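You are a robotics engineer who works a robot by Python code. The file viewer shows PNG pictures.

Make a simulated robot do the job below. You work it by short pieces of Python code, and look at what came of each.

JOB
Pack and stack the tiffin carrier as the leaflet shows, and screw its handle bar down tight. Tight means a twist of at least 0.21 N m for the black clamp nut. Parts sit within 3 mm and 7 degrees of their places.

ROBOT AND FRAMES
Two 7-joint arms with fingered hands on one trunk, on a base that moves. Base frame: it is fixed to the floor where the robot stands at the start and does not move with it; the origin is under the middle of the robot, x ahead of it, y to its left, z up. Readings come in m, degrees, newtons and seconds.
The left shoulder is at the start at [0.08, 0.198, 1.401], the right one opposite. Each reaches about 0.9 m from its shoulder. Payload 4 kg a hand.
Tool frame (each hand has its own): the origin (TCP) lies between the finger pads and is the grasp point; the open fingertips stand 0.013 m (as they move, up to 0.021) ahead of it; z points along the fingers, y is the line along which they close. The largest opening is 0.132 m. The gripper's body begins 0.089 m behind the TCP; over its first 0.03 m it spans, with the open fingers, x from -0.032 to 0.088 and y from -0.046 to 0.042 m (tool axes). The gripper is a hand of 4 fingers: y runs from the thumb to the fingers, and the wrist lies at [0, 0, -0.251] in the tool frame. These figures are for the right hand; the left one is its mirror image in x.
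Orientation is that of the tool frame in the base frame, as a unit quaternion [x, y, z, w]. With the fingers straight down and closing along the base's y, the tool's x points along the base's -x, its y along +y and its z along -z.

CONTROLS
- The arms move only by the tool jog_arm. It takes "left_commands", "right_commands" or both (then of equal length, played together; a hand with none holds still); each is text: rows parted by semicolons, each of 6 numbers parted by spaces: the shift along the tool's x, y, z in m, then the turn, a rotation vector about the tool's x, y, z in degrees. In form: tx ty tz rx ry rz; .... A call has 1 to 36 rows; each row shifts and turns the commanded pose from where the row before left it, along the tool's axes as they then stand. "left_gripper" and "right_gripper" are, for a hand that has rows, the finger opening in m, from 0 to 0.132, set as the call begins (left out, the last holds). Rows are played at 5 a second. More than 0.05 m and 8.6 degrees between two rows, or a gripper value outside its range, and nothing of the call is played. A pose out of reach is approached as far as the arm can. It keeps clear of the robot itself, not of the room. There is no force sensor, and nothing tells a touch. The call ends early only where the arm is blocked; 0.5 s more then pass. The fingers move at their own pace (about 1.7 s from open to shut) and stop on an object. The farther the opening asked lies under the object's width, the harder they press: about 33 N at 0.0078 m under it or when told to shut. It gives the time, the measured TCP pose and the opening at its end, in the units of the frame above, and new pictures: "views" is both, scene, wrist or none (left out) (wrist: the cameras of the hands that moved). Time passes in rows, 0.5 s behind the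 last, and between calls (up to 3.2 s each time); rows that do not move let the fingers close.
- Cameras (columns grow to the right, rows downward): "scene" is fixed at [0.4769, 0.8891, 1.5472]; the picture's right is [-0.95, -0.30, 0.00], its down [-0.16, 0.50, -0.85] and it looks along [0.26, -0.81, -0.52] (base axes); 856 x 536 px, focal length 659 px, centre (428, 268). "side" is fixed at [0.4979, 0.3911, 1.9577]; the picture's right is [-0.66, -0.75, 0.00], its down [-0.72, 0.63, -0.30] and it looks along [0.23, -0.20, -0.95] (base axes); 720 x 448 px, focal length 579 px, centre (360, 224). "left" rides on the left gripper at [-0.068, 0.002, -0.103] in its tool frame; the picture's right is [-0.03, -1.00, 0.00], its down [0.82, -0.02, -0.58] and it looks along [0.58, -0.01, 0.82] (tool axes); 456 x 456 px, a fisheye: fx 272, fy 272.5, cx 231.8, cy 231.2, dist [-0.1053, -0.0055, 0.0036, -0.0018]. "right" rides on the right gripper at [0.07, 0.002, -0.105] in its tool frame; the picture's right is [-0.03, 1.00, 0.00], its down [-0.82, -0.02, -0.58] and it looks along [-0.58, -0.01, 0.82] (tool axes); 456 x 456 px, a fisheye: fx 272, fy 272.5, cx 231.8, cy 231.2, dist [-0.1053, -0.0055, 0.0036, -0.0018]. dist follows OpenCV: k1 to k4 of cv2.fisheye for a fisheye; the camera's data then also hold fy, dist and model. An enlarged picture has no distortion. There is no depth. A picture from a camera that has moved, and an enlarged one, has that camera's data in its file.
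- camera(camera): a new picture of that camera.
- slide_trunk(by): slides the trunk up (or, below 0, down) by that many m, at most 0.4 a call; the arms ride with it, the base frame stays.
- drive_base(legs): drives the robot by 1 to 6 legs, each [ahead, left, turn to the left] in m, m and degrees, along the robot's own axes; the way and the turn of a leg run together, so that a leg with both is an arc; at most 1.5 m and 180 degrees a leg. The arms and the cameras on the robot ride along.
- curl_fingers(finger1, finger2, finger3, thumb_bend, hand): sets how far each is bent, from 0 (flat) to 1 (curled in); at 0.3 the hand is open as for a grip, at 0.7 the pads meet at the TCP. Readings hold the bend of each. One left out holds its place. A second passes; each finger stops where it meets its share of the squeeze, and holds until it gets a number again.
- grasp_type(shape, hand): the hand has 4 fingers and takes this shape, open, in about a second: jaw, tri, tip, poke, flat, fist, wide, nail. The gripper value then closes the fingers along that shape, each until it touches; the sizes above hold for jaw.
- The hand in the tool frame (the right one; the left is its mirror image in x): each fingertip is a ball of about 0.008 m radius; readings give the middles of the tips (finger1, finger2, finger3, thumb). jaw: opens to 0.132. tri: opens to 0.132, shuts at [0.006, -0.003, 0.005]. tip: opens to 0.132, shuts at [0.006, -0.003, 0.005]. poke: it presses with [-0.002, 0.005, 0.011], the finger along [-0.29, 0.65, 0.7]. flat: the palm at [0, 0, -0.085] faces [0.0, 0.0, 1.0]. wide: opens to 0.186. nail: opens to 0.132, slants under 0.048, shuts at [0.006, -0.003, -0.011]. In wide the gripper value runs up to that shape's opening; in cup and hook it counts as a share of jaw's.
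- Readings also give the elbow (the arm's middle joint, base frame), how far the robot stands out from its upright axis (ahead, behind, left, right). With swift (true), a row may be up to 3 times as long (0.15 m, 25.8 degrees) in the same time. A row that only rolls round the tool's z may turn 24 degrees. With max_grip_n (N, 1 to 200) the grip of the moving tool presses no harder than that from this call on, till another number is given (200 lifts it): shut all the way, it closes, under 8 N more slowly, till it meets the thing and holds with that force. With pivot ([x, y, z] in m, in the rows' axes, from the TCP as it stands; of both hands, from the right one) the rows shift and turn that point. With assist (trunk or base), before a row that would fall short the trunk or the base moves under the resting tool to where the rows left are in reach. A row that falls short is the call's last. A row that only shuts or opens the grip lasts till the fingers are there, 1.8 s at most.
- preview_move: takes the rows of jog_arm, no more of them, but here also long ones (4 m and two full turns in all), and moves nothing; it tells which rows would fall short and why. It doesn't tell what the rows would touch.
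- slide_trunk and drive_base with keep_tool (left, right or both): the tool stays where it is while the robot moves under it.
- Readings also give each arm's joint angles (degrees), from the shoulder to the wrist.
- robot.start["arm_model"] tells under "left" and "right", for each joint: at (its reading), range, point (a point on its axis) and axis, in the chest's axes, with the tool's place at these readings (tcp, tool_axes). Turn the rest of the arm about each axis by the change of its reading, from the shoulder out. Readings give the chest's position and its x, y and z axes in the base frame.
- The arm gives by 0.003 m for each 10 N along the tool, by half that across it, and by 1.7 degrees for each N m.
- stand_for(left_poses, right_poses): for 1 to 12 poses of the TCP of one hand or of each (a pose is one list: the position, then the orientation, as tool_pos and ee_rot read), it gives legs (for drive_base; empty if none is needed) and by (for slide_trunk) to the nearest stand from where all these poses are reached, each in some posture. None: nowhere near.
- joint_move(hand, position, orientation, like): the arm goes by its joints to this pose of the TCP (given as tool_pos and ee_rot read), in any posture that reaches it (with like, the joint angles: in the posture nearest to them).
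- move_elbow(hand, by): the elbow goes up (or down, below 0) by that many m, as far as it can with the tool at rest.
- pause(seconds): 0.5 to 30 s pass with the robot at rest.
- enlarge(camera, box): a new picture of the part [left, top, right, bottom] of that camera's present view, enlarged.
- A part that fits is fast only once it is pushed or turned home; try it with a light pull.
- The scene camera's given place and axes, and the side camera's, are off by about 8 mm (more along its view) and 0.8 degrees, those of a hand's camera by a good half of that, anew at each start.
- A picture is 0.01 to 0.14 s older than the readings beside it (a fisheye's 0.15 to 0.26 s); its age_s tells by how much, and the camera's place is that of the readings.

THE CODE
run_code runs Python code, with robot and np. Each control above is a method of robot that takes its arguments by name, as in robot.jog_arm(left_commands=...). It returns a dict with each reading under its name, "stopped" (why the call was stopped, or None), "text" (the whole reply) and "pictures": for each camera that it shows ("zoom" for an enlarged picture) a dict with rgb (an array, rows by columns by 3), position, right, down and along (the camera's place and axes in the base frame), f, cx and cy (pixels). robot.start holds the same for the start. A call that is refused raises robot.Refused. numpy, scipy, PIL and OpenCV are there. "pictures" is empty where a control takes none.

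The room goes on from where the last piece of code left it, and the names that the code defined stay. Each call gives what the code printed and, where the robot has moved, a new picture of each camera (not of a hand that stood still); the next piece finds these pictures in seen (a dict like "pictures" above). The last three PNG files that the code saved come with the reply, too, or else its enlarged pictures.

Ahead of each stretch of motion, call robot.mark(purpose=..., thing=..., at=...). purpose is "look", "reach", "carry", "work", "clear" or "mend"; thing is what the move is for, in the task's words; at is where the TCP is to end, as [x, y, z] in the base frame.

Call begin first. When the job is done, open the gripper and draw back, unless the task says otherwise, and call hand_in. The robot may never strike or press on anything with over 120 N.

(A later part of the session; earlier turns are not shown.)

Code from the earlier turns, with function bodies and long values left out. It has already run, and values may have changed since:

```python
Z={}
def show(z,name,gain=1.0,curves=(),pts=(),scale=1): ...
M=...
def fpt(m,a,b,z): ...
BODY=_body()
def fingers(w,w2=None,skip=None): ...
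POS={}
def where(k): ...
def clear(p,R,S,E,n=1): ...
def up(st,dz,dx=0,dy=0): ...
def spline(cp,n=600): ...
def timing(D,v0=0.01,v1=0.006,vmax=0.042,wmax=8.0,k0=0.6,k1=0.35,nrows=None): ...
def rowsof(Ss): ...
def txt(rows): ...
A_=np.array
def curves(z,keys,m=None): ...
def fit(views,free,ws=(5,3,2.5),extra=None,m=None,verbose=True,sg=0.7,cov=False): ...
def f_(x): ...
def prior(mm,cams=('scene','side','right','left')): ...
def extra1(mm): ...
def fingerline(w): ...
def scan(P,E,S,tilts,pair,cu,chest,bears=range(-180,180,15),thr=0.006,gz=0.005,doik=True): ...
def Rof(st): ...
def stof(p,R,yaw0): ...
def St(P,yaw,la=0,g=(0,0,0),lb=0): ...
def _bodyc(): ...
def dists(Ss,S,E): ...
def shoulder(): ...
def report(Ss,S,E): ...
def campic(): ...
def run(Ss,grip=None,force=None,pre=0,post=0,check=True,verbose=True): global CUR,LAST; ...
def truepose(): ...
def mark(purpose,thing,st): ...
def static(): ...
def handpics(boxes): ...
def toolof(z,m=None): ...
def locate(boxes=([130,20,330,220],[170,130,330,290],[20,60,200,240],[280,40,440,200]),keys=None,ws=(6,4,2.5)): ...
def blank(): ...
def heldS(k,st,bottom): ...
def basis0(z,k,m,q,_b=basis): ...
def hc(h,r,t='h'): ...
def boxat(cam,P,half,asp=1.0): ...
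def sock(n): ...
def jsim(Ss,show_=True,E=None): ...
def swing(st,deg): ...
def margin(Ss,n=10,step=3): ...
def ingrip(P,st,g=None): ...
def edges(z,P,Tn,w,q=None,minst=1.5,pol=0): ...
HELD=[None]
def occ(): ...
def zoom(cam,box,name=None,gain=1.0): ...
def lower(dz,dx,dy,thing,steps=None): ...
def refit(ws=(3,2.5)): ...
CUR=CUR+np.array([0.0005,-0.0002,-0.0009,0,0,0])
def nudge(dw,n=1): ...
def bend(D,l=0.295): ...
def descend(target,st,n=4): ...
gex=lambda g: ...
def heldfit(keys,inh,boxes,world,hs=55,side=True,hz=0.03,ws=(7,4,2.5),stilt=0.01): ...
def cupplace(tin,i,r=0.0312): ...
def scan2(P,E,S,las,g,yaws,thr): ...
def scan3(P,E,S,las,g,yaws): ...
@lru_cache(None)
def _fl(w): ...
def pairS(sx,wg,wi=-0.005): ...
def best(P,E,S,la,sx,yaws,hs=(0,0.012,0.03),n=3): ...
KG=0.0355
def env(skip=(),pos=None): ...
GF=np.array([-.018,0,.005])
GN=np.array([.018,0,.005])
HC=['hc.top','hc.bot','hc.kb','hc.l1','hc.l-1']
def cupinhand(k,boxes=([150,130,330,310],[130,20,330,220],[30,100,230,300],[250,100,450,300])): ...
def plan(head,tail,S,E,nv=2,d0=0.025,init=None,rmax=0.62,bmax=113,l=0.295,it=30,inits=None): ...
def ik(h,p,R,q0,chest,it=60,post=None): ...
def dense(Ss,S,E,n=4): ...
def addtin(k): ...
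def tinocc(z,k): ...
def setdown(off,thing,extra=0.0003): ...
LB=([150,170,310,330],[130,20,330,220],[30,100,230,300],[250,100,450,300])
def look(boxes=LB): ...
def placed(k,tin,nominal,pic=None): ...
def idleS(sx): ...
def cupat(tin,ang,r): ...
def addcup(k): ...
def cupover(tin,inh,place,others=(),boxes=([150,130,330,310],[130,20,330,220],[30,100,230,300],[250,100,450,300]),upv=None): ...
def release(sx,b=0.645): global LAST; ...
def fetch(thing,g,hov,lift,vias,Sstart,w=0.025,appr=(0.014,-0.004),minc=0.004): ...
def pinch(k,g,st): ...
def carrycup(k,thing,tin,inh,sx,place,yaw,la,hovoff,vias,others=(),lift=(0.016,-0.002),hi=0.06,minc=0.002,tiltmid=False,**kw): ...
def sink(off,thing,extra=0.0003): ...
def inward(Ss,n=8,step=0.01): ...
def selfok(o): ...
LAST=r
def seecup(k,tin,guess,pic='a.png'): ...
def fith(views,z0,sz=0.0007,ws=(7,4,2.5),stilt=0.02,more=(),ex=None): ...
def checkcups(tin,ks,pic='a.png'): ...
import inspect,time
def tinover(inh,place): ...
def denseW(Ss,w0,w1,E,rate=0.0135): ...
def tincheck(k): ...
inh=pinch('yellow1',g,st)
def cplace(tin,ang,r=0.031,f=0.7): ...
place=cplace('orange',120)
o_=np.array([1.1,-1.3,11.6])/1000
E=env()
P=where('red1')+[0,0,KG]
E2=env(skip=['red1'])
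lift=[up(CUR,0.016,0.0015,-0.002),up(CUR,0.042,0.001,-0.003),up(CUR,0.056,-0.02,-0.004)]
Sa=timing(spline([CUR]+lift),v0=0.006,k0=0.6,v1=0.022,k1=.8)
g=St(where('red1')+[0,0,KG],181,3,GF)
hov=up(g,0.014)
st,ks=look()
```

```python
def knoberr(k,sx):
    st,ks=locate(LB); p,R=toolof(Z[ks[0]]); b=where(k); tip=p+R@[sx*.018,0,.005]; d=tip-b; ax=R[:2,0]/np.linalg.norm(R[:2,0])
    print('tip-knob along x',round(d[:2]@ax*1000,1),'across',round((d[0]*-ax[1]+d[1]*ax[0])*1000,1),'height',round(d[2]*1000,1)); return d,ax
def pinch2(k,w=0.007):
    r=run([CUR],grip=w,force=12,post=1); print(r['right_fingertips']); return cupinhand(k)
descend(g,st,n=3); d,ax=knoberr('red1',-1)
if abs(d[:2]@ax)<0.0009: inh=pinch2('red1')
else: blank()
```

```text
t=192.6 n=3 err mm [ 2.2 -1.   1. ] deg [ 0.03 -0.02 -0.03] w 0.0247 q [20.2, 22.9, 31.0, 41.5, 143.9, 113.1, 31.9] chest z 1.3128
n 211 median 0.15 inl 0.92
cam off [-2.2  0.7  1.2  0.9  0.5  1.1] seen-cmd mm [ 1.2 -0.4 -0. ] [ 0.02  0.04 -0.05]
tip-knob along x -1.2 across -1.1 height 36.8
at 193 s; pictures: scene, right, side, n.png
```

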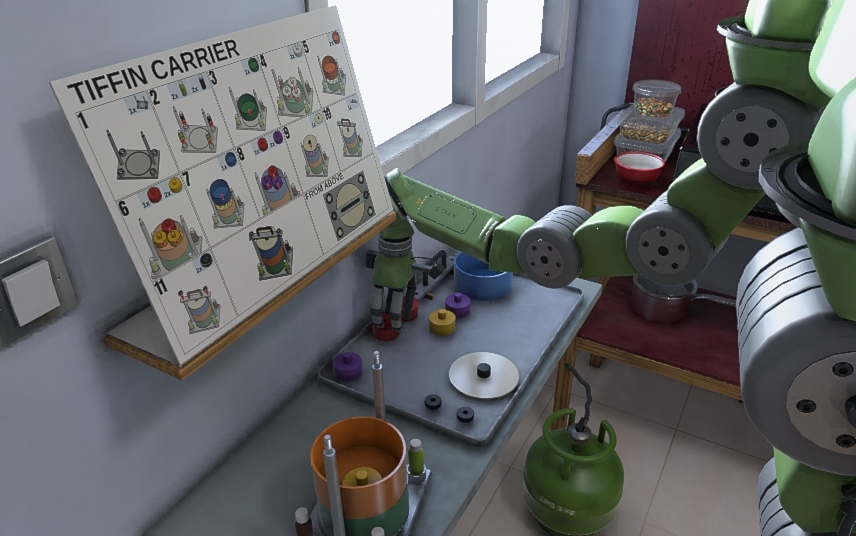

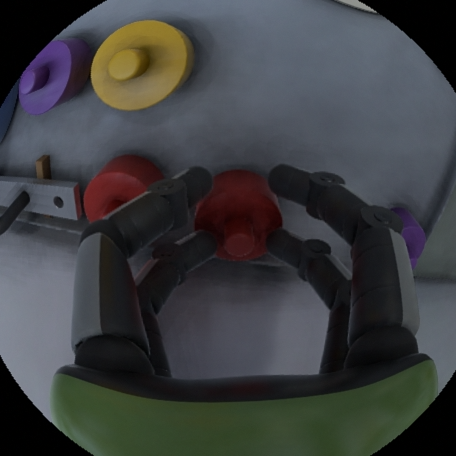

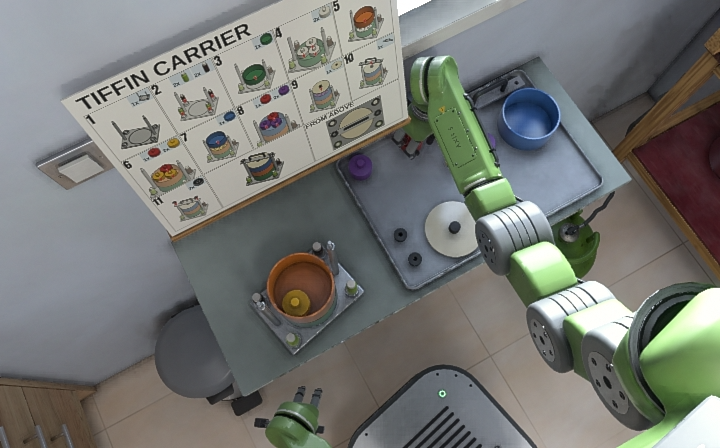

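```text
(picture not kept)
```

```python
nudge([-d[0],-d[1]*0.6,-(d[2]-KG)*0.8]); d,ax=knoberr('red1',-1)
if abs(d[:2]@ax)<0.0009: inh=pinch2('red1')
else: blank()
```

```text
t=193.2 n=1 err mm [ 1.1 -0.3  0.2] deg [ 0.03 -0.02 -0.03] w 0.0247 q [20.4, 22.4, 31.2, 41.9, 144.0, 113.1, 31.8] chest z 1.3128
n 216 median 0.17 inl 0.94
cam off [-0.9  0.2 -1.   0.4  0.8  1.8] seen-cmd mm [ 0.7  0.2 -0.3] [-0.01  0.09  0.03]
tip-knob along x 0.6 across -1.0 height 35.5
t=194.5 n=1 err mm [ 0.6 -1.8  0.2] deg [ 0.03  0.09 -0.03] w 0.0079 q [20.4, 22.4, 31.2, 41.9, 144.0, 113.1, 31.8] chest z 1.3128
[[0.0178, 0.0104, 0.0045], [-0.0178, 0.0137, 0.0061], [-0.0183, -0.0144, 0.0058], [0.0182, -0.0116, 0.0046]]
n 72 median 0.26 inl 0.9
moved [ 0.4 -0.2 -0.2] knob in tool [-19.1  -0.3   5. ]
at 195 s; pictures: scene, right, side, a.png
```

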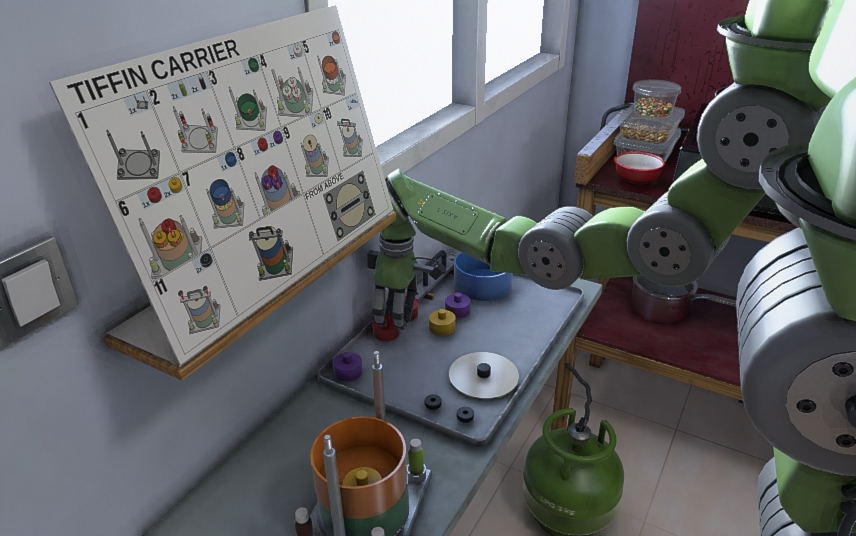

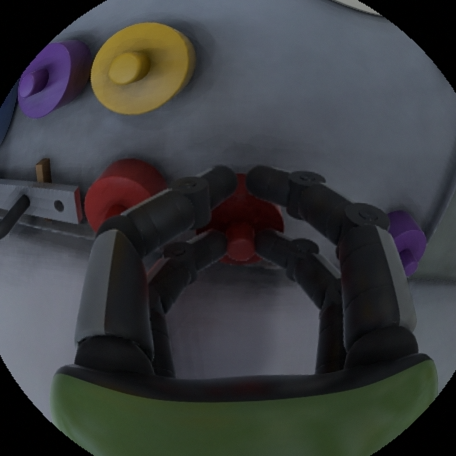

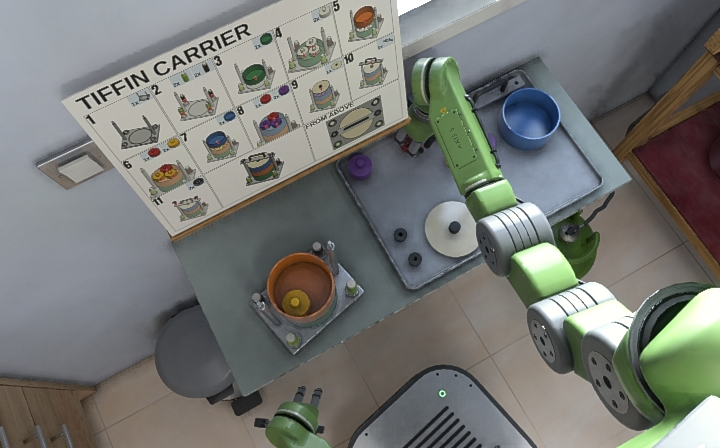

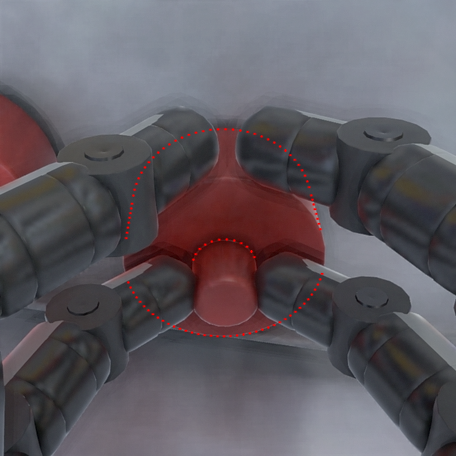

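```python
r=run([CUR],grip=0.0,force=12,post=1); print(r['right_fingertips']); inh=cupinhand('red1')
```

```text
t=195.4 n=1 err mm [ 0.5 -1.7 -0.3] deg [ 0.03  0.09 -0.03] w 0.0027 q [20.4, 22.4, 31.2, 41.9, 144.0, 113.1, 31.8] chest z 1.3127
[[0.0184, 0.0062, 0.0042], [-0.0177, 0.0128, 0.0061], [-0.0176, -0.0127, 0.0063], [0.0179, -0.0053, 0.0041]]
n 77 median 0.24 inl 0.88
moved [ 0.4 -0.1 -0.2] knob in tool [-19.1  -0.2   5.3]
at 195 s; pictures: scene, right, side, a.png
```

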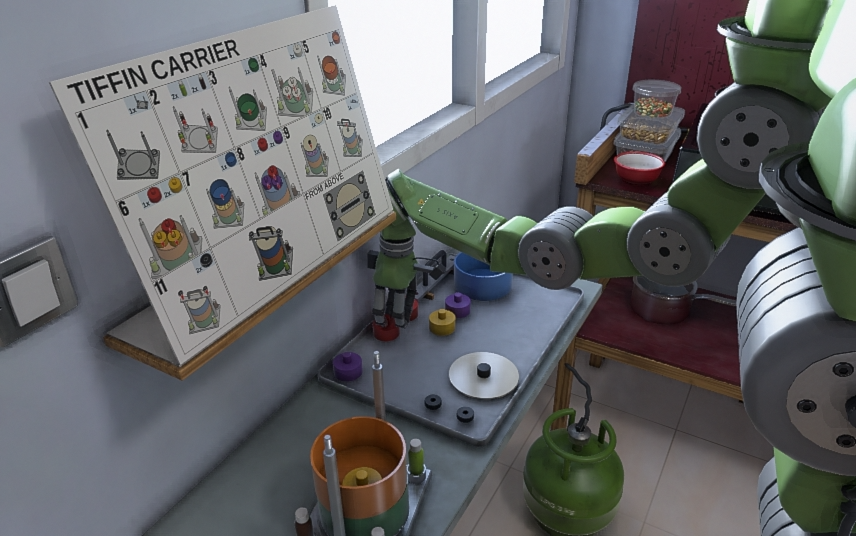

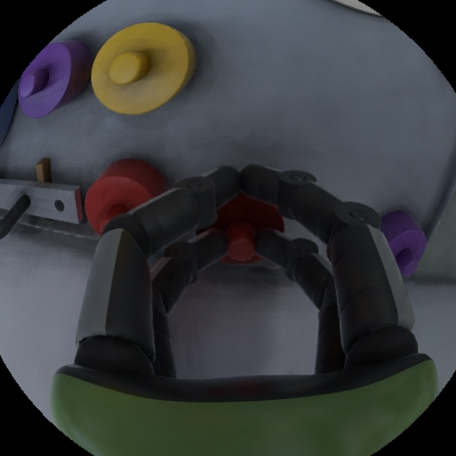

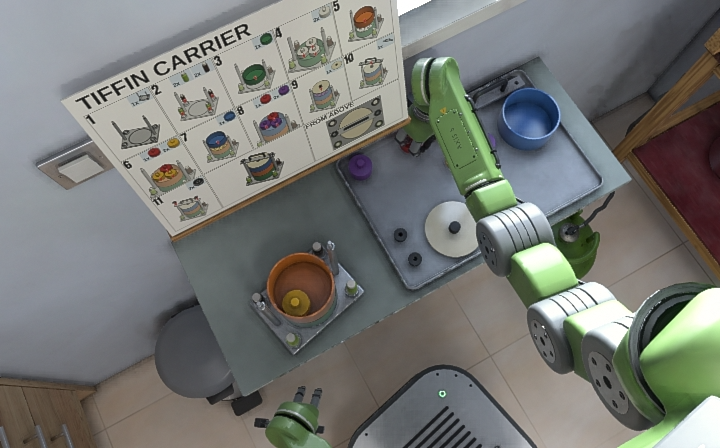

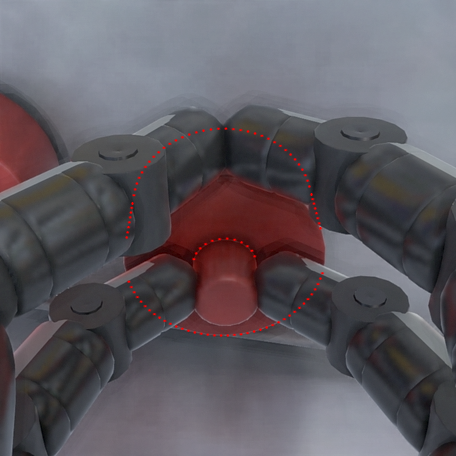

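```python
place=cplace('orange',0,f=0.3); E=env(skip=['red1']); upv=Rof(CUR).T@[0,0,1.]
for la in(0,1.5,3):
  for y in (183,186,189,192):
    tg=St(place+[0,0,.018],y,la,inh+upv*.018); print(la,y,clear(tg[:3],Rof(tg),np.vstack([BODY,pairS(-1,.010,-.002)]),E,2),clear(tg[:3],Rof(tg),np.vstack([BODY,pairS(-1,.024,-.002)]),E,2))
blank()
```

```text
0 183 [(0.9, 'yellow1'), (5.3, 'orange')] [(0.9, 'yellow1'), (1.2, 'orange')]
0 186 [(1.5, 'yellow1'), (4.3, 'orange')] [(0.0, 'orange'), (1.5, 'yellow1')]
0 189 [(2.4, 'yellow1'), (3.4, 'orange')] [(-1.0, 'orange'), (2.4, 'yellow1')]
0 192 [(2.5, 'orange'), (3.3, 'yellow1')] [(-2.0, 'orange'), (3.3, 'yellow1')]
1.5 183 [(-0.2, 'yellow1'), (5.9, 'orange')] [(-0.2, 'yellow1'), (1.7, 'orange')]
1.5 186 [(0.6, 'yellow1'), (4.9, 'orange')] [(0.6, 'orange'), (0.6, 'yellow1')]
1.5 189 [(1.6, 'yellow1'), (3.9, 'orange')] [(-0.5, 'orange'), (1.6, 'yellow1')]
1.5 192 [(2.5, 'yellow1'), (3.0, 'orange')] [(-1.5, 'orange'), (2.5, 'yellow1')]
3 183 [(-1.2, 'yellow1'), (6.5, 'orange')] [(-1.2, 'yellow1'), (2.2, 'orange')]
3 186 [(-0.3, 'yellow1'), (5.4, 'orange')] [(-0.3, 'yellow1'), (1.1, 'orange')]
3 189 [(0.7, 'yellow1'), (4.4, 'orange')] [(-0.0, 'orange'), (0.7, 'yellow1')]
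3 192 [(1.6, 'yellow1'), (3.5, 'orange')] [(-1.1, 'orange'), (1.6, 'yellow1')]
@lru_cache(None)
at 195 s; pictures: n.png
```

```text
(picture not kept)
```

```python
off,off2=carrycup('red1','red cup','orange',inh,-1,place,185,1.0,(-0.0008,0,0.014),[[.79,.03,.885,182,2.5,0],[.66,.17,.93,183,2,0],[.64,.34,.965,184,1.5,0]],others=['yellow1'],lift=(0.016,-0.004),minc=0.0015); print(LAST['right_fingertips']); show(Z['d'],'c.png',1.3,curves(Z['d'],HC))
```

```text
final [(2.1, 'yellow1'), (2.7, 'orange'), (16.5, 'rodR')]
costs [np.float64(1.388)]
0tabl 7tabl 16tabl 25ledg 28ledg 25leaf 25leaf 35ledg 51ledg 65nut1 67nut1 51rodR 24gb1 16gb1 -3oran -4oran -4oran 3yell 17yell 9oran 6oran 5oran 2yell 1yell
q end [-27.   6.  49.  58. 121. 147.  52.] max J5,J6 144.0 158.0 J7 14.0 52.0 err 0.2 side 185.0 forearm 25 ledge
Traceback (most recent call last):
  File "code123", line 1, in <module>
    off,off2=carrycup('red1','red cup','orange',inh,-1,place,185,1.0,(-0.0008,0,0.014),[[.79,.03,.885,182,2.5,0],[.66,.17,.93,183,2,0],[.64,.34,.965,184,1.5,0]],others=['yellow1'],lift=(0.016,-0.004),minc=0.0015); print(LAST['right_fingertips']); show(Z['d'],'c.png',1.3,curves(Z['d'],HC))
             ~~~~~~~~^^^^^^^^^^^^^^^^^^^^^^^^^^^^^^^^^^^^^^^^^^^^^^^^^^^^^^^^^^^^^^^^^^^^^^^^^^^^^^^^^^^^^^^^^^^^^^^^^^^^^^^^^^^^^^^^^^^^^^^^^^^^^^^^^^^^^^^^^^^^^^^^^^^^^^^^^^^^^^^^^^^^^^^^^^^^^^^^^^^^^^^^^^^^^^^
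  File "code91", line 10, in carrycup
    Ss=timing(spline(cp),v0=0.007,k0=0.4,k1=.22,vmax=0.036); m_=dense(Ss,np.vstack([BODY,PS,HS]),E); o=jsim(Ss); assert selfok(o) and m_[1:].min()>minc and o[:,7].max()<1
                                                                                                                        ^^^^^^^^^^^^^^^^^^^^^^^^^^^^^^^^^^^^^^^^^^^^^^^^^^
AssertionError
at 195 s; pictures: none, as the robot has not moved
```

```python
HELD[0]=True; HS=heldS('red1',CUR,CUR[:3]+Rof(CUR)@inh); S=np.vstack([BODY,pairS(-1,.012,-.002),HS])
tg=St(place+[0,0,.018],185,1,inh+upv*.018); hov=up(tg,0.014,-0.0008); top=up(tg,0.068,-0.005); print(tg,shoulder())
for la in (2,8):
    cp=[CUR,up(CUR,0.018,-0.006),A_([.77,.02,.885,183,3,0]),A_([.675,.16,.93,186,la,0]),A_([.64,.29,.965,188,la,0]),A_([.70,.343,.972,186,la*.6,0]),top,(top+hov)/2,hov]
    Ss=timing(spline(cp),v0=0.007,k0=0.4,k1=.22,vmax=0.036); m_=dense(Ss,S,E); o=jsim(Ss); print(selfok(o),bend(Ss).round(0),o[:,5].round(0))
    print(robot.preview_move(right_commands=txt(rowsof(Ss)))['text'][:300])
blank()
```

```text
[  0.7626   0.3406   0.8985 185.       1.       0.    ] [0.3369 0.13   1.3127]
0tabl 7tabl 14ledg 3ledg -8leaf -10leaf 2ledg 24ledg 49ledg 71ledg 61rodR 53gb1 47oran 26oran 16oran 18oran 21oran 19rodL 18rodL 10oran 6oran 5oran 2yell 1yell
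q end [-27.   6.  49.  58. 121. 146.  53.] max J5,J6 144.0 162.0 J7 21.0 53.0 err 0.2 side 190.0 forearm 11 ledge
True [ 79.  82.  85.  89.  95. 100. 104. 108. 111. 114. 117. 119. 121. 123. 124. 124. 122. 119. 117. 114. 112. 110. 108. 107. 106.] [113. 115. 118. 122. 127. 133. 138. 142. 146. 149. 152. 155. 158. 161. 161. 162. 162. 161. 159. 156. 153. 151. 149. 147. 146.]
every row is in reach
right fingertips at the last pose, as now bent (base frame): [[0.745, 0.345, 0.908], [0.78, 0.355, 0.906], [0.782, 0.329, 0.906], [0.745, 0.334, 0.908]]
0tabl 7tabl 14ledg 3ledg -7leaf -9leaf 5ledg 30ledg 59ledg 77nut1 65rodR 55gb1 44oran 26oran 19oran 21oran 22oran 19rodL 18rodL 10oran 6oran 5oran 2yell 1yell
q end [-27.   6.  50.  58. 121. 146.  53.] max J5,J6 144.0 159.0 J7 22.0 53.0 err 0.2 side 189.0 forearm 11 ledge
True [ 79.  82.  85.  89.  95. 100. 104. 107. 109. 111. 112. 114. 116. 118. 119. 120. 119. 118. 116. 114. 112. 110. 108. 107. 106.] [113. 115. 118. 122. 127. 133. 137. 140. 142. 144. 146. 148. 150. 153. 156. 158. 159. 158. 157. 156. 153. 151. 149. 147. 146.]
every row is in reach
right fingertips at the last pose, as now bent (base frame): [[0.744, 0.345, 0.908], [0.78, 0.355, 0.906], [0.782, 0.329, 0.906], [0.745, 0.334, 0.908]]
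at 195 s; pictures: scene, side, n.png
```

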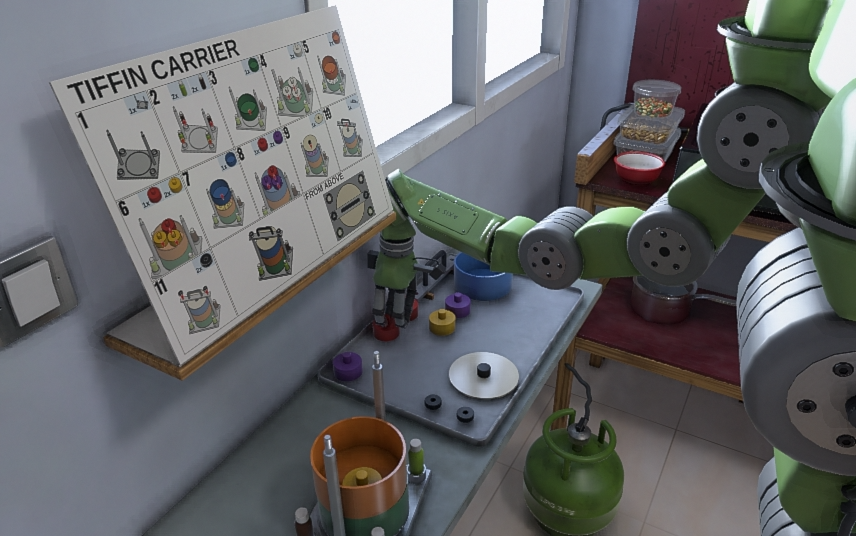

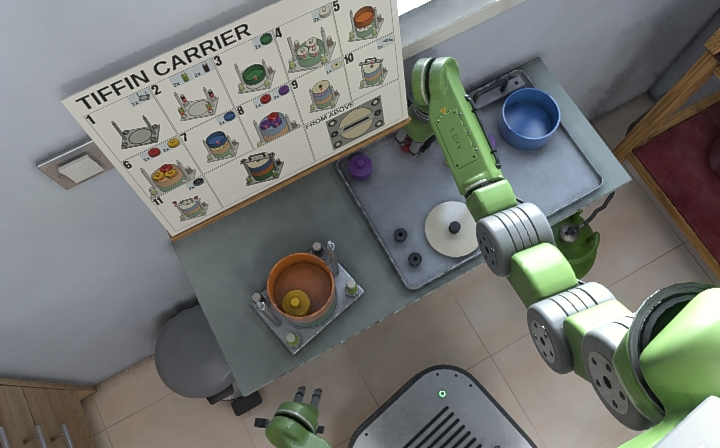

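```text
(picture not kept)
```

```python
print(CUR.round(3))
cp=[CUR,up(CUR,0.018,-0.004,-0.002),A_([.775,-.04,.885,183,4,0]),A_([.70,.12,.915,186,6,0]),A_([.645,.285,.962,188,7,0]),A_([.705,.342,.97,186,4,0]),top,(top+hov)/2,hov]
Ss=timing(spline(cp),v0=0.007,k0=0.4,k1=.22,vmax=0.036); m_=dense(Ss,S,E); o=jsim(Ss); ok=selfok(o)
if ok and m_[2:-5].min()>0.014:
    mark('carry','red cup',tg); run(Ss); off,off2=cupover('orange',inh,place,['yellow1'],upv=upv); print(LAST['right_fingertips']); show(Z['d'],'c.png',1.3,curves(Z['d'],HC))
else: blank()
```

```text
[  0.847  -0.05    0.828 181.      3.      0.   ]
0tabl 8tabl 18tabl 24red2 24leaf 20leaf 21leaf 34ledg 54ledg 72ledg 65rodR 55rodR 42rodR 26oran 15oran 17oran 19oran 20rodL 18rodL 10oran 6oran 5oran 2yell 1yell
q end [-27.   6.  49.  58. 121. 146.  52.] max J5,J6 144.0 159.0 J7 18.0 52.0 err 0.2 side 186.0 forearm 25 ledge
t=201.3 n=24 err mm [ 2.1 -1.2  0.1] deg [ 0.04  0.25 -0.17] w 0.0022 q [-26.1, 2.2, 56.7, 51.3, 125.2, 140.2, 57.1] chest z 1.3157
n 410 median 0.38 inl 0.83
by hand pose [ 1.7 -1.1 13.4]
n 46 median 0.67 inl 0.67
by sight [ 1.9 -1.6 13.2]
[[0.0184, 0.0062, 0.0042], [-0.0177, 0.0128, 0.0061], [-0.0176, -0.0127, 0.0063], [0.0179, -0.0053, 0.0041]]
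at 201 s; pictures: scene, right, side, a.png, b.png, c.png
```

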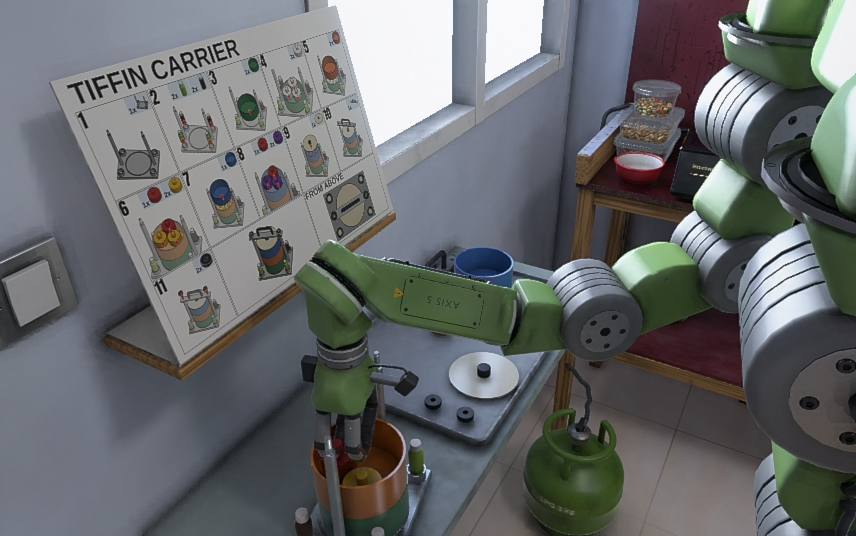

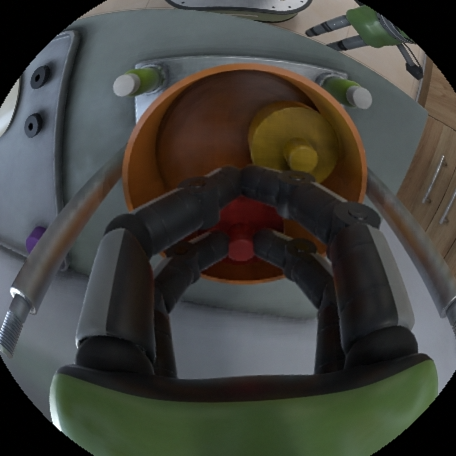

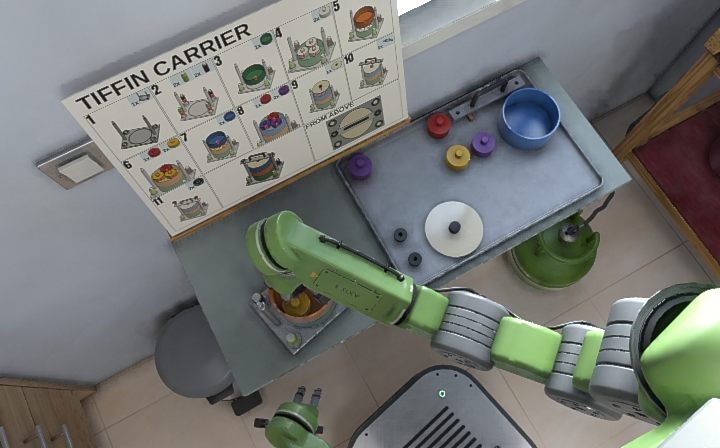

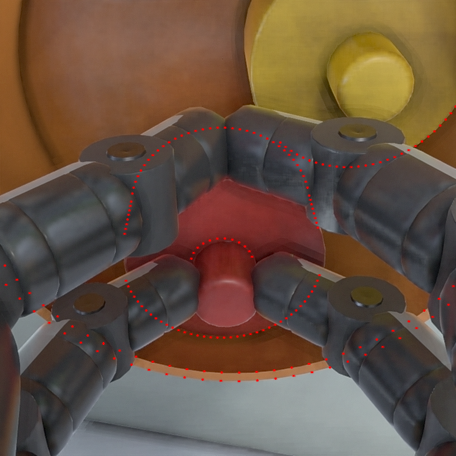

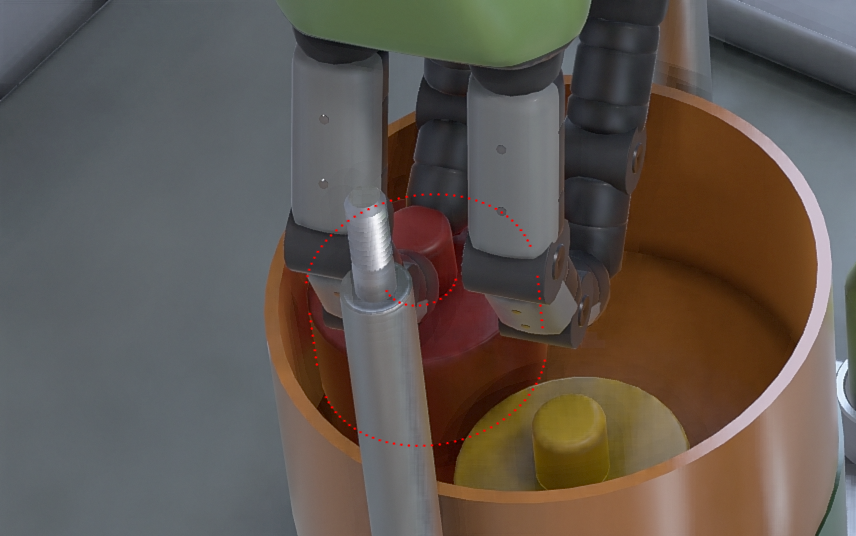

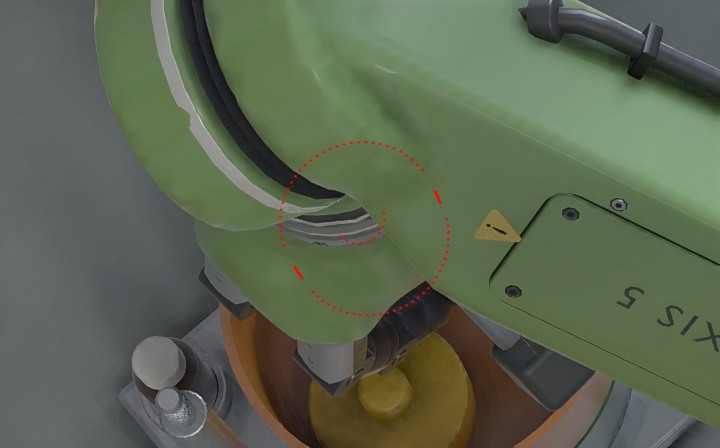

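```python
b=np.array([M['hx'],M['hy'],M['hz']]); print(M['htx'],M['hty'])
Z['s']=zoom('scene',boxat('scene',b+[0,0,.025],28,1.6)); tinocc(Z['s'],'orange')
a_=np.arange(.90,1.009,.004); c=fpt(M,0,M['rod_d'],0); Z['s']['occ']=np.vstack([Z['s']['occ'],np.c_[0*a_+c[0],0*a_+c[1],a_,np.where(a_<.985,.0075,.0045)]])
K=['hc.l1','hc.l-1','hc.topn','hc.kt','hc.bot']; b0=b+[-0.001,0,0]; M.update(hx=b0[0])
m,rep=fit({'s':K},['hx','hy','hz'],ws=(7,5,3),extra=lambda mm:[(mm['hx']-b0[0])/.002,(mm['hy']-b0[1])/.001,(mm['hz']-b0[2])/.0005]); print(rep)
hb=np.array([m['hx'],m['hy'],m['hz']]); print(((hb+np.array([M['htx'],M['hty'],0])*.018-place)*1000).round(1)); show(Z['s'],'a.png',1.8,curves(Z['s'],K,m))
```

```text
0.03476669358110183 0.0030416915566259125
n 54 median 1.02 inl 0.5
[('s', 'hc.l1', 8, 0.67), ('s', 'hc.topn', 16, 0.74), ('s', 'hc.kt', 6, 0.82), ('s', 'hc.bot', 24, 1.99)]
[ 2.  -2.  13.4]
at 201 s; pictures: a.png
```

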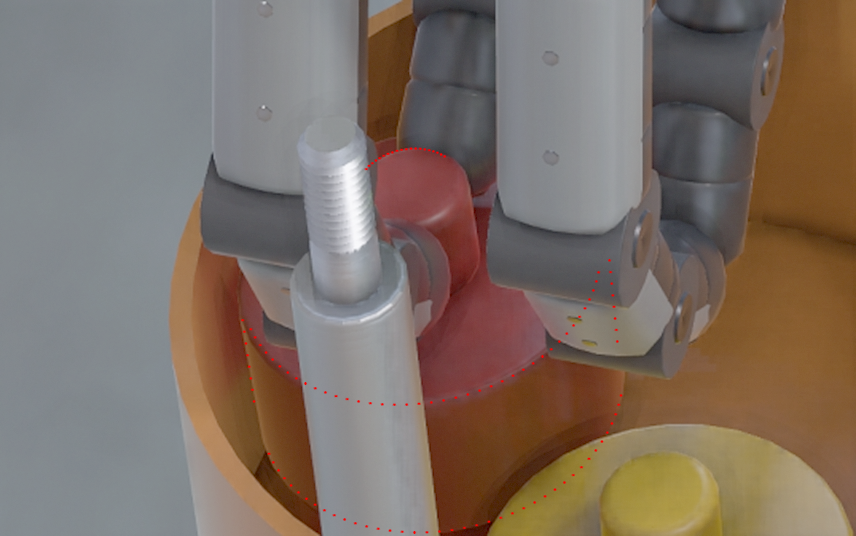

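```python
setdown(np.array([1.7,-1.1,13.0])/1000,'red cup',extra=0.0); print(LAST['right_fingertips'])
off,off2=cupover('orange',inh,place,['yellow1'])
def scenecup(tin,place,b0=None,K=('hc.l1','hc.l-1','hc.topn','hc.kt','hc.top'),sz=.0004,name='b.png'):
    b0=np.array([M['hx'],M['hy'],M['hz']]) if b0 is None else b0; M.update(hx=b0[0],hy=b0[1],hz=b0[2]); K=list(K)
    Z['s']=zoom('scene',boxat('scene',b0+[0,0,.025],28,1.6)); tinocc(Z['s'],tin)
    a_=np.arange(.90,1.009,.004); c=fpt(M,0,M['rod_d'],0); Z['s']['occ']=np.vstack([Z['s']['occ'],np.c_[0*a_+c[0],0*a_+c[1],a_,np.where(a_<.985,.0075,.0045)]])
    m,rep=fit({'s':K},['hx','hy','hz'],ws=(7,5,3),extra=lambda mm:[(mm['hx']-b0[0])/.002,(mm['hy']-b0[1])/.001,(mm['hz']-b0[2])/sz]); print(rep)
    hb=np.array([m['hx'],m['hy'],m['hz']]); o_=hb+np.array([M['htx'],M['hty'],0])*.018-place; print('scene',(o_*1000).round(1)); show(Z['s'],name,1.8,curves(Z['s'],K,m)); return o_
o_=scenecup('orange',place,np.r_[M['hx'],M['hy'],place[2]])
```

```text
t=202.4 n=4 err mm [ 1.3 -0.7  0.3] deg [-0.07  0.14 -0.28] w 0.0022 q [-26.4, 2.3, 54.3, 52.4, 126.9, 137.9, 59.0] chest z 1.3157
[[0.0184, 0.0062, 0.0042], [-0.0177, 0.0128, 0.0061], [-0.0176, -0.0127, 0.0063], [0.0179, -0.0053, 0.0041]]
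n 370 median 0.39 inl 0.82
by hand pose [-1.3 -1.   1.2]
n 30 median 0.32 inl 0.83
by sight [-0.5 -0.4  0.7]
n 23 median 0.37 inl 0.87
[('s', 'hc.l1', 8, 0.61), ('s', 'hc.topn', 15, 0.31)]
scene [ 0.2 -1.2  0.1]
at 202 s; pictures: scene, right, side, a.png, b.png
```

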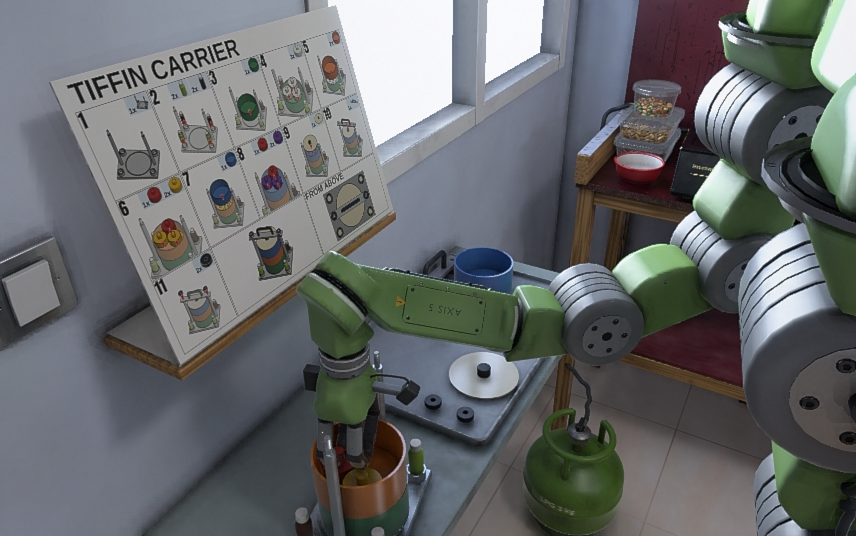

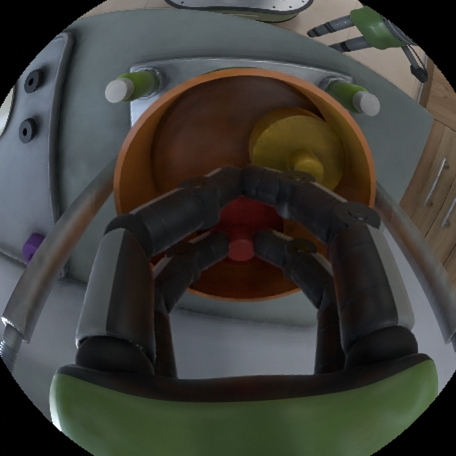

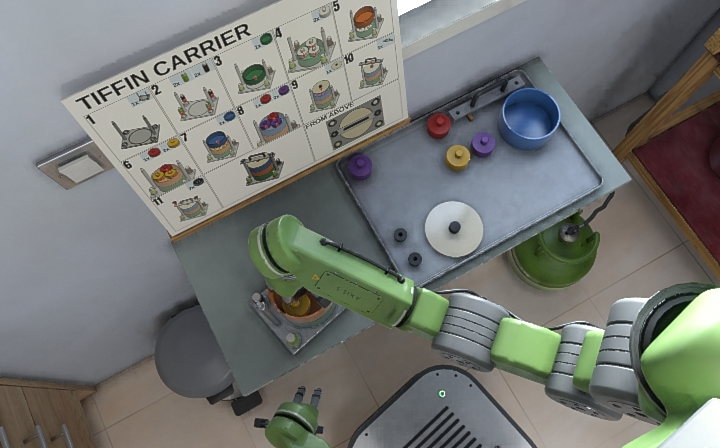

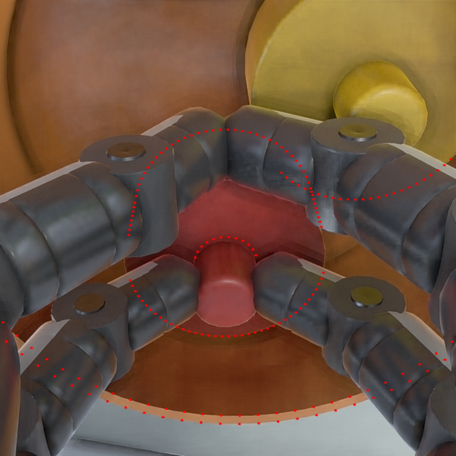

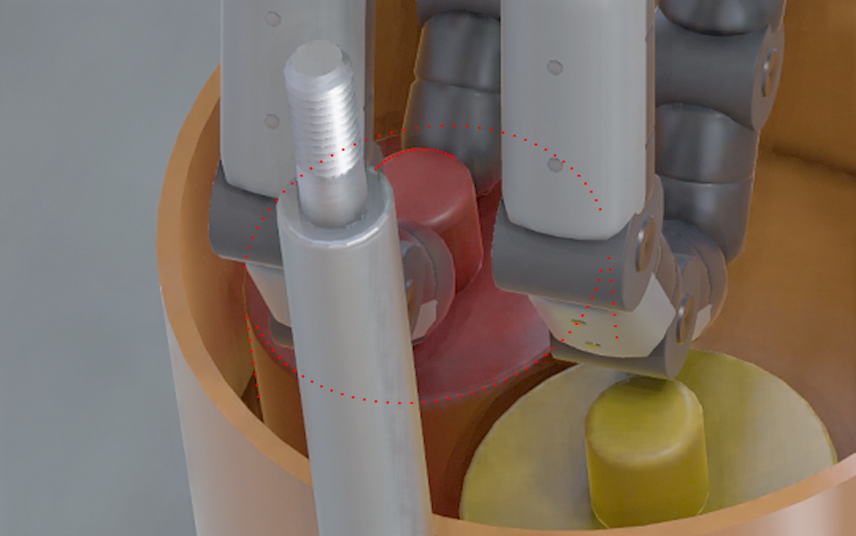

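```python
POS['red1']=place+[0.0,-0.001,0]
mark('clear','red cup',up(CUR,0.05)); release(-1,0.638)
HELD[0]=False; E=env(); E2=env(skip=['yellow2']); P=where('yellow2')+[0,0,KG]
for la in (0,1.5,3): print(la,best(P,E2,np.vstack([BODY,fingers(.025)]),la,1,range(180,270,5),n=12))
pl=cplace('orange',240,f=0.5)
for la in (0,1.5,3,5): print('place',la,best(pl+[0,0,KG],E2,np.vstack([BODY,pairS(1,.018,-.002)]),la,1,range(230,252,1),hs=(0,0.012,0.03,0.06)))
lift=[up(CUR,0.014,-0.0005,0),up(CUR,0.036,-0.003,0.0),up(CUR,0.044,-0.025,0.001)]
Sa=timing(spline([CUR]+lift),v0=0.006,k0=0.6,v1=0.022,k1=.8); m1=dense(Sa,np.vstack([BODY,pairS(-1,.022,-.002)]),E); blank()
```

```text
[[0.0184, 0.0062, 0.0042], [-0.0181, 0.0204, 0.0049], [-0.0186, -0.0192, 0.0062], [0.0179, -0.0053, 0.0041]] None
0 265:27.5table(J5 136,J7 -65) 260:27.5table(J5 136,J7 -60) 255:27.5table(J5 136,J7 -55) 250:27.5table(J5 136,J7 -50) 245:27.5table(J5 136,J7 -44) 240:27.1red2(J5 137,J7 -39) 235:24.6red2(J5 137,J7 -34) 230:22.2red2(J5 137,J7 -29) 225:20.3red2(J5 137,J7 -24) 220:18.5red2(J5 137,J7 -19) 215:17.1red2(J5 137,J7 -14) 210:15.9red2(J5 137,J7 -9)
1.5 265:27.5table(J5 137,J7 -66) 260:27.5table(J5 137,J7 -61) 255:27.5table(J5 137,J7 -55) 250:27.5table(J5 138,J7 -50) 245:27.5table(J5 138,J7 -45) 240:27.5table(J5 138,J7 -40) 235:25.2red2(J5 138,J7 -35) 230:22.9red2(J5 138,J7 -30) 225:20.9red2(J5 139,J7 -24) 220:19.3red2(J5 139,J7 -19) 215:17.7red2(J5 139,J7 -14) 210:16.6red2(J5 139,J7 -9)
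3 265:27.5table(J5 138,J7 -67) 260:27.5table(J5 138,J7 -61) 255:27.5table(J5 139,J7 -56) 250:27.5table(J5 139,J7 -51) 245:27.5table(J5 139,J7 -46) 240:27.5table(J5 140,J7 -40) 235:25.8red2(J5 140,J7 -35) 230:23.7red2(J5 140,J7 -30) 225:21.6red2(J5 140,J7 -25) 220:19.9red2(J5 140,J7 -20) 215:18.5red2(J5 140,J7 -14) 210:17.2red2(J5 140,J7 -9)
place 0 246:0.8yello(J5 119,J7 -11) 245:0.8yello(J5 119,J7 -10) 244:0.8red1(J5 119,J7 -9)
place 1.5 243:1.5red1(J5 121,J7 -7) 244:1.3orang(J5 121,J7 -8) 242:1.3red1(J5 121,J7 -6)
place 3 242:1.8orang(J5 123,J7 -5) 241:1.8red1(J5 123,J7 -4) 240:1.6red1(J5 123,J7 -3)
place 5 240:1.8orang(J5 125,J7 -2) 241:1.7orang(J5 125,J7 -3) 242:1.4orang(J5 125,J7 -4)
0yell 2red1 9red1 11rodL
at 203 s; pictures: scene, side, n.png
```

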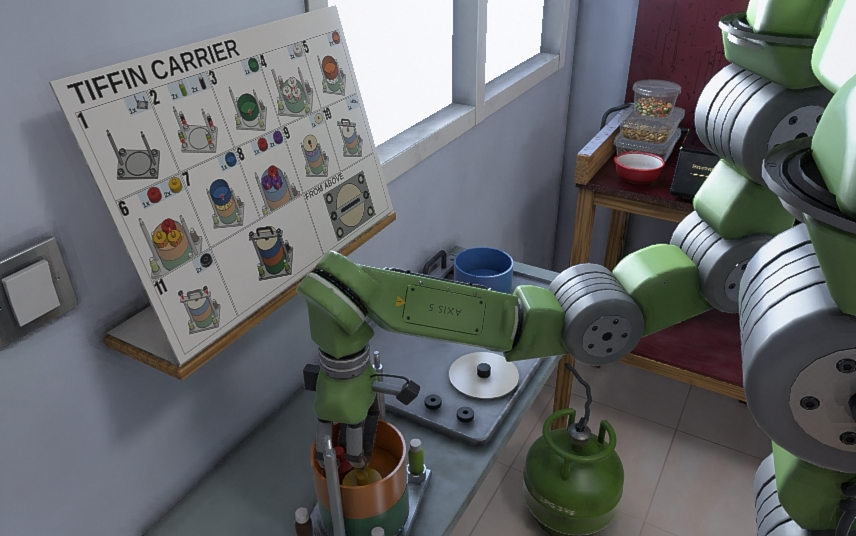

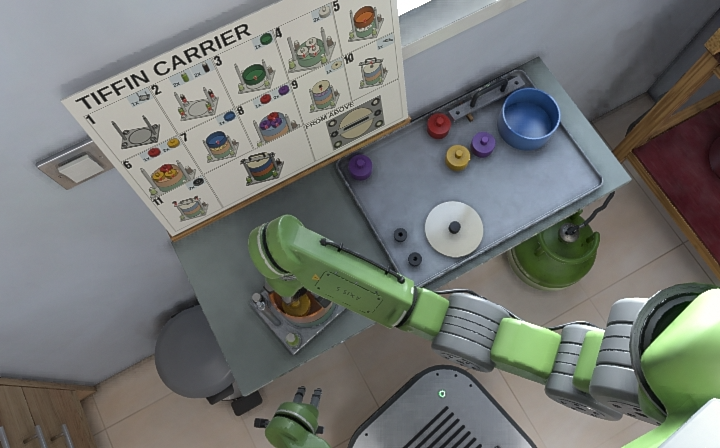

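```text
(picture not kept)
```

```python
g=St(where('yellow2')+[0,0,KG],242,2.5,GN); hov=up(g,0.014)
fetch('yellow cup',g,hov,lift,[[.66,.335,.945,195,4,0],[.65,.21,.92,212,5,0],[.74,.0,.88,236,3,0]],pairS(-1,.022,-.002),appr=(0.016,-0.006))
checkcups('orange',[('yellow1',120),('red1',0)],'b.png')
st,ks=look(); show(Z[ks[0]],'a.png',1.3,curves(Z[ks[0]],static()))
```

```text
0yell 2red1 9red1 11rodL
costs [np.float64(0.6)]
10rodL 20rodR 24rodR 24rodR 29oran 38rodR 54rodR 60ledg 45ledg 31ledg 25leaf 29ledg 26yell 16yell 12yell 9yell
q end [ 27.   6.  55.  32. 145. 114. -37.] max J5,J6 145.0 149.0 J7 -38.0 59.0 err 0.2 side 182.0 forearm 57 ledge
t=204.7 n=4 err mm [ 1.5 -0.1  0.2] deg [-0.07  0.25 -0.28] w 0.0 q [-27.9, -4.6, 66.5, 52.2, 118.4, 148.7, 52.2] chest z 1.3157
t=208.9 n=16 err mm [-1.4  0.4 -0.1] deg [-0.15 -0.2  -0.18] w 0.0254 q [27.4, 4.7, 58.0, 32.7, 143.1, 116.9, -38.1] chest z 1.316
yellow1 off mm [2.  1.1] 2.3 [(31, 0.16), (13, 0.29), (40, 0.13)]
red1 off mm [ 0.2 -0.7] 0.7 [(31, 1.03), (27, 0.29), (39, 0.33)]
n 277 median 0.52 inl 0.74
cam off [-0.4 -1.3  0.3 -0.3  0.8  2.6] seen-cmd mm [-0.8 -1.7 -0.2] [-0.02 -0.18 -0.08]
at 209 s; pictures: scene, right, side, b.png, a.png
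```

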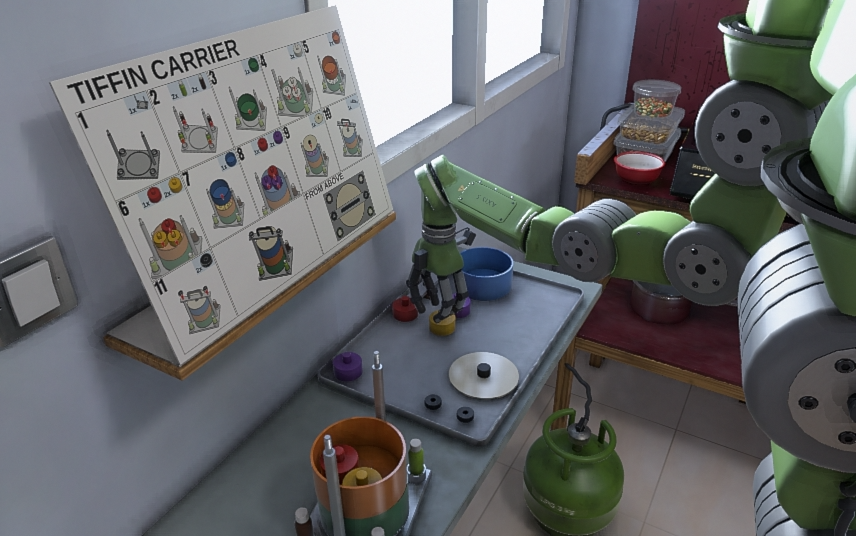

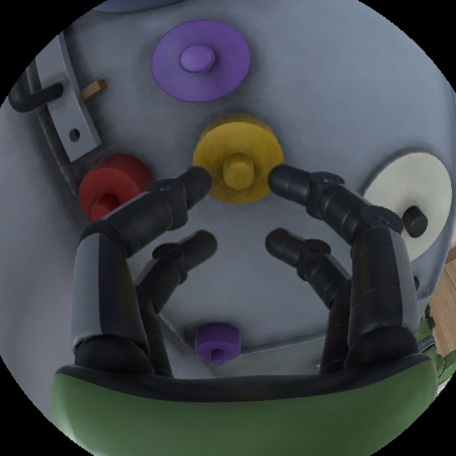

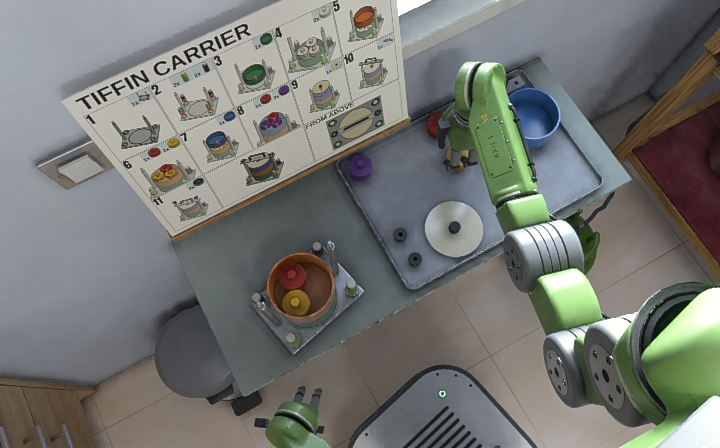

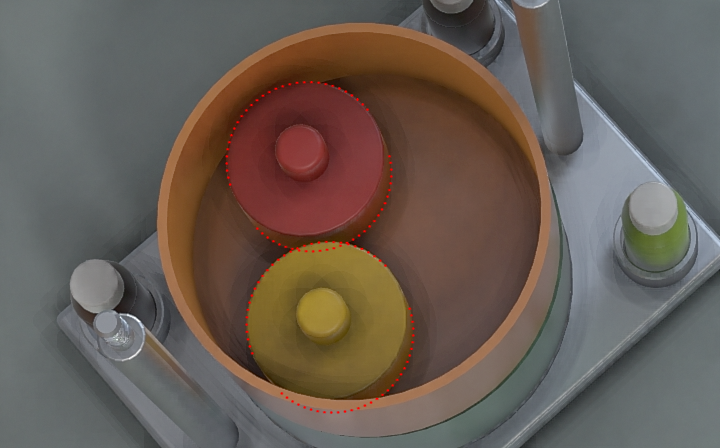

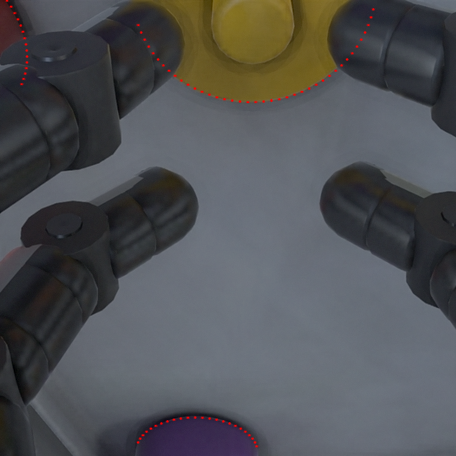

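```python
t0=time.time(); refit(); print(time.time()-t0)
st=stof(*toolof(Z[ks[0]]),CUR[3]); print(((st-CUR)[:3]*1000).round(1)); g=St(where('yellow2')+[0,0,KG],242,2.5,GN)
m,rep=fit({k:static() for k in ks},[Z[ks[0]]['grp']+str(i) for i in range(6)],ws=(3,),extra=gex(Z[ks[0]]['grp'])); print(rep)
show(Z[ks[1]],'a.png',1.3,curves(Z[ks[1]],static()))
```

```text
Traceback (most recent call last):
  File "code59", line 6, in refit
    m,rep=fit(VALL,FREE,ws=ws,extra=extra1); print({k:round(float(m[k]-M[k])*1000,1) for k in FREE if abs(m[k]-M[k])>0.00025 and not k.startswith('g')}); M.update(m)
          ~~~^^^^^^^^^^^^^^^^^^^^^^^^^^^^^^
  File "code34", line 64, in fit
    r0=f(x); J=np.stack([(f(x+1e-6*e)-r0)/1e-6 for e in np.eye(len(x))],1); dx=np.zeros(len(x))
  File "code34", line 61, in f
    return r if raw else np.concatenate([r/sg*0.5,extra(mm) if extra else [],(x-x0)/0.03])
                                                  ~~~~~^^^^
  File "code35", line 23, in extra1
    for a,u,v,P in K: r+=list((proj(Q[a],P)[0]-(u,v))/6)
        ^^^^^^^
ValueError: too many values to unpack (expected 4)
at 209 s; pictures: none, as the robot has not moved
```

```python
K=[]
def local(k,ks,keys=None):
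    g_=Z[ks[0]]['grp']; fr_=[k+'_x',k+'_y']; own=keys or [f for f in static() if f.split('.')[0]==k]
    m,rep=fit({a:own for a in ks},fr_,ws=(4,2.5),verbose=False); loc=np.array([m[fr_[0]],m[fr_[1]],M['ztray']]); print('local shift',((loc-where(k))*1000).round(1),[x[1:] for x in rep]); return loc
def knoberr(k,sx,h=KG):
    st,ks=locate(LB); p,R=toolof(Z[ks[0]]); b=local(k,ks); tip=p+R@[sx*.018,0,.005]; d=tip-b; ax=R[:2,0]/np.linalg.norm(R[:2,0])
    print('tip-knob along x',round(d[:2]@ax*1000,1),'across',round((d[0]*-ax[1]+d[1]*ax[0])*1000,1),'height',round(d[2]*1000,1)); return d,ax
loc=local('yellow2',ks); st=stof(*toolof(Z[ks[0]]),CUR[3]); g=St(loc+[0,0,KG-0.0006],242,2.5,GN)
descend(g,st,n=3); d,ax=knoberr('yellow2',1)
if abs(d[:2]@ax)<0.0009: inh=pinch2('yellow2',0.0)
else: blank()
```

```text
local shift [ 0.3 -0.2  0. ] [('yellow2.top', 18, 0.23), ('yellow2.top', 11, 0.26), ('yellow2.bot', 22, 0.65), ('yellow2.bot', 9, 0.86), ('yellow2.bot', 6, 0.66)]
t=209.8 n=3 err mm [-0.1  0.4  0.3] deg [-0.15 -0.3  -0.12] w 0.0254 q [27.1, 5.8, 55.2, 32.7, 144.6, 114.3, -36.4] chest z 1.316
n 278 median 0.4 inl 0.84
cam off [ 0.3 -0.1  1.3 -0.5 -1.9  1.2] seen-cmd mm [ 0.4 -0.2  1.8] [-0.09 -0.14 -0.16]
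local shift [ 0.  -0.1  0. ] [('yellow2.top', 23, 0.22), ('yellow2.top', 15, 0.12), ('yellow2.bot', 24, 0.66), ('yellow2.bot', 10, 0.73), ('yellow2.top', 5, 0.36), ('yellow2.bot', 7, 0.53)]
tip-knob along x -1.8 across 0.6 height 36.9
at 210 s; pictures: scene, right, side, n.png
```

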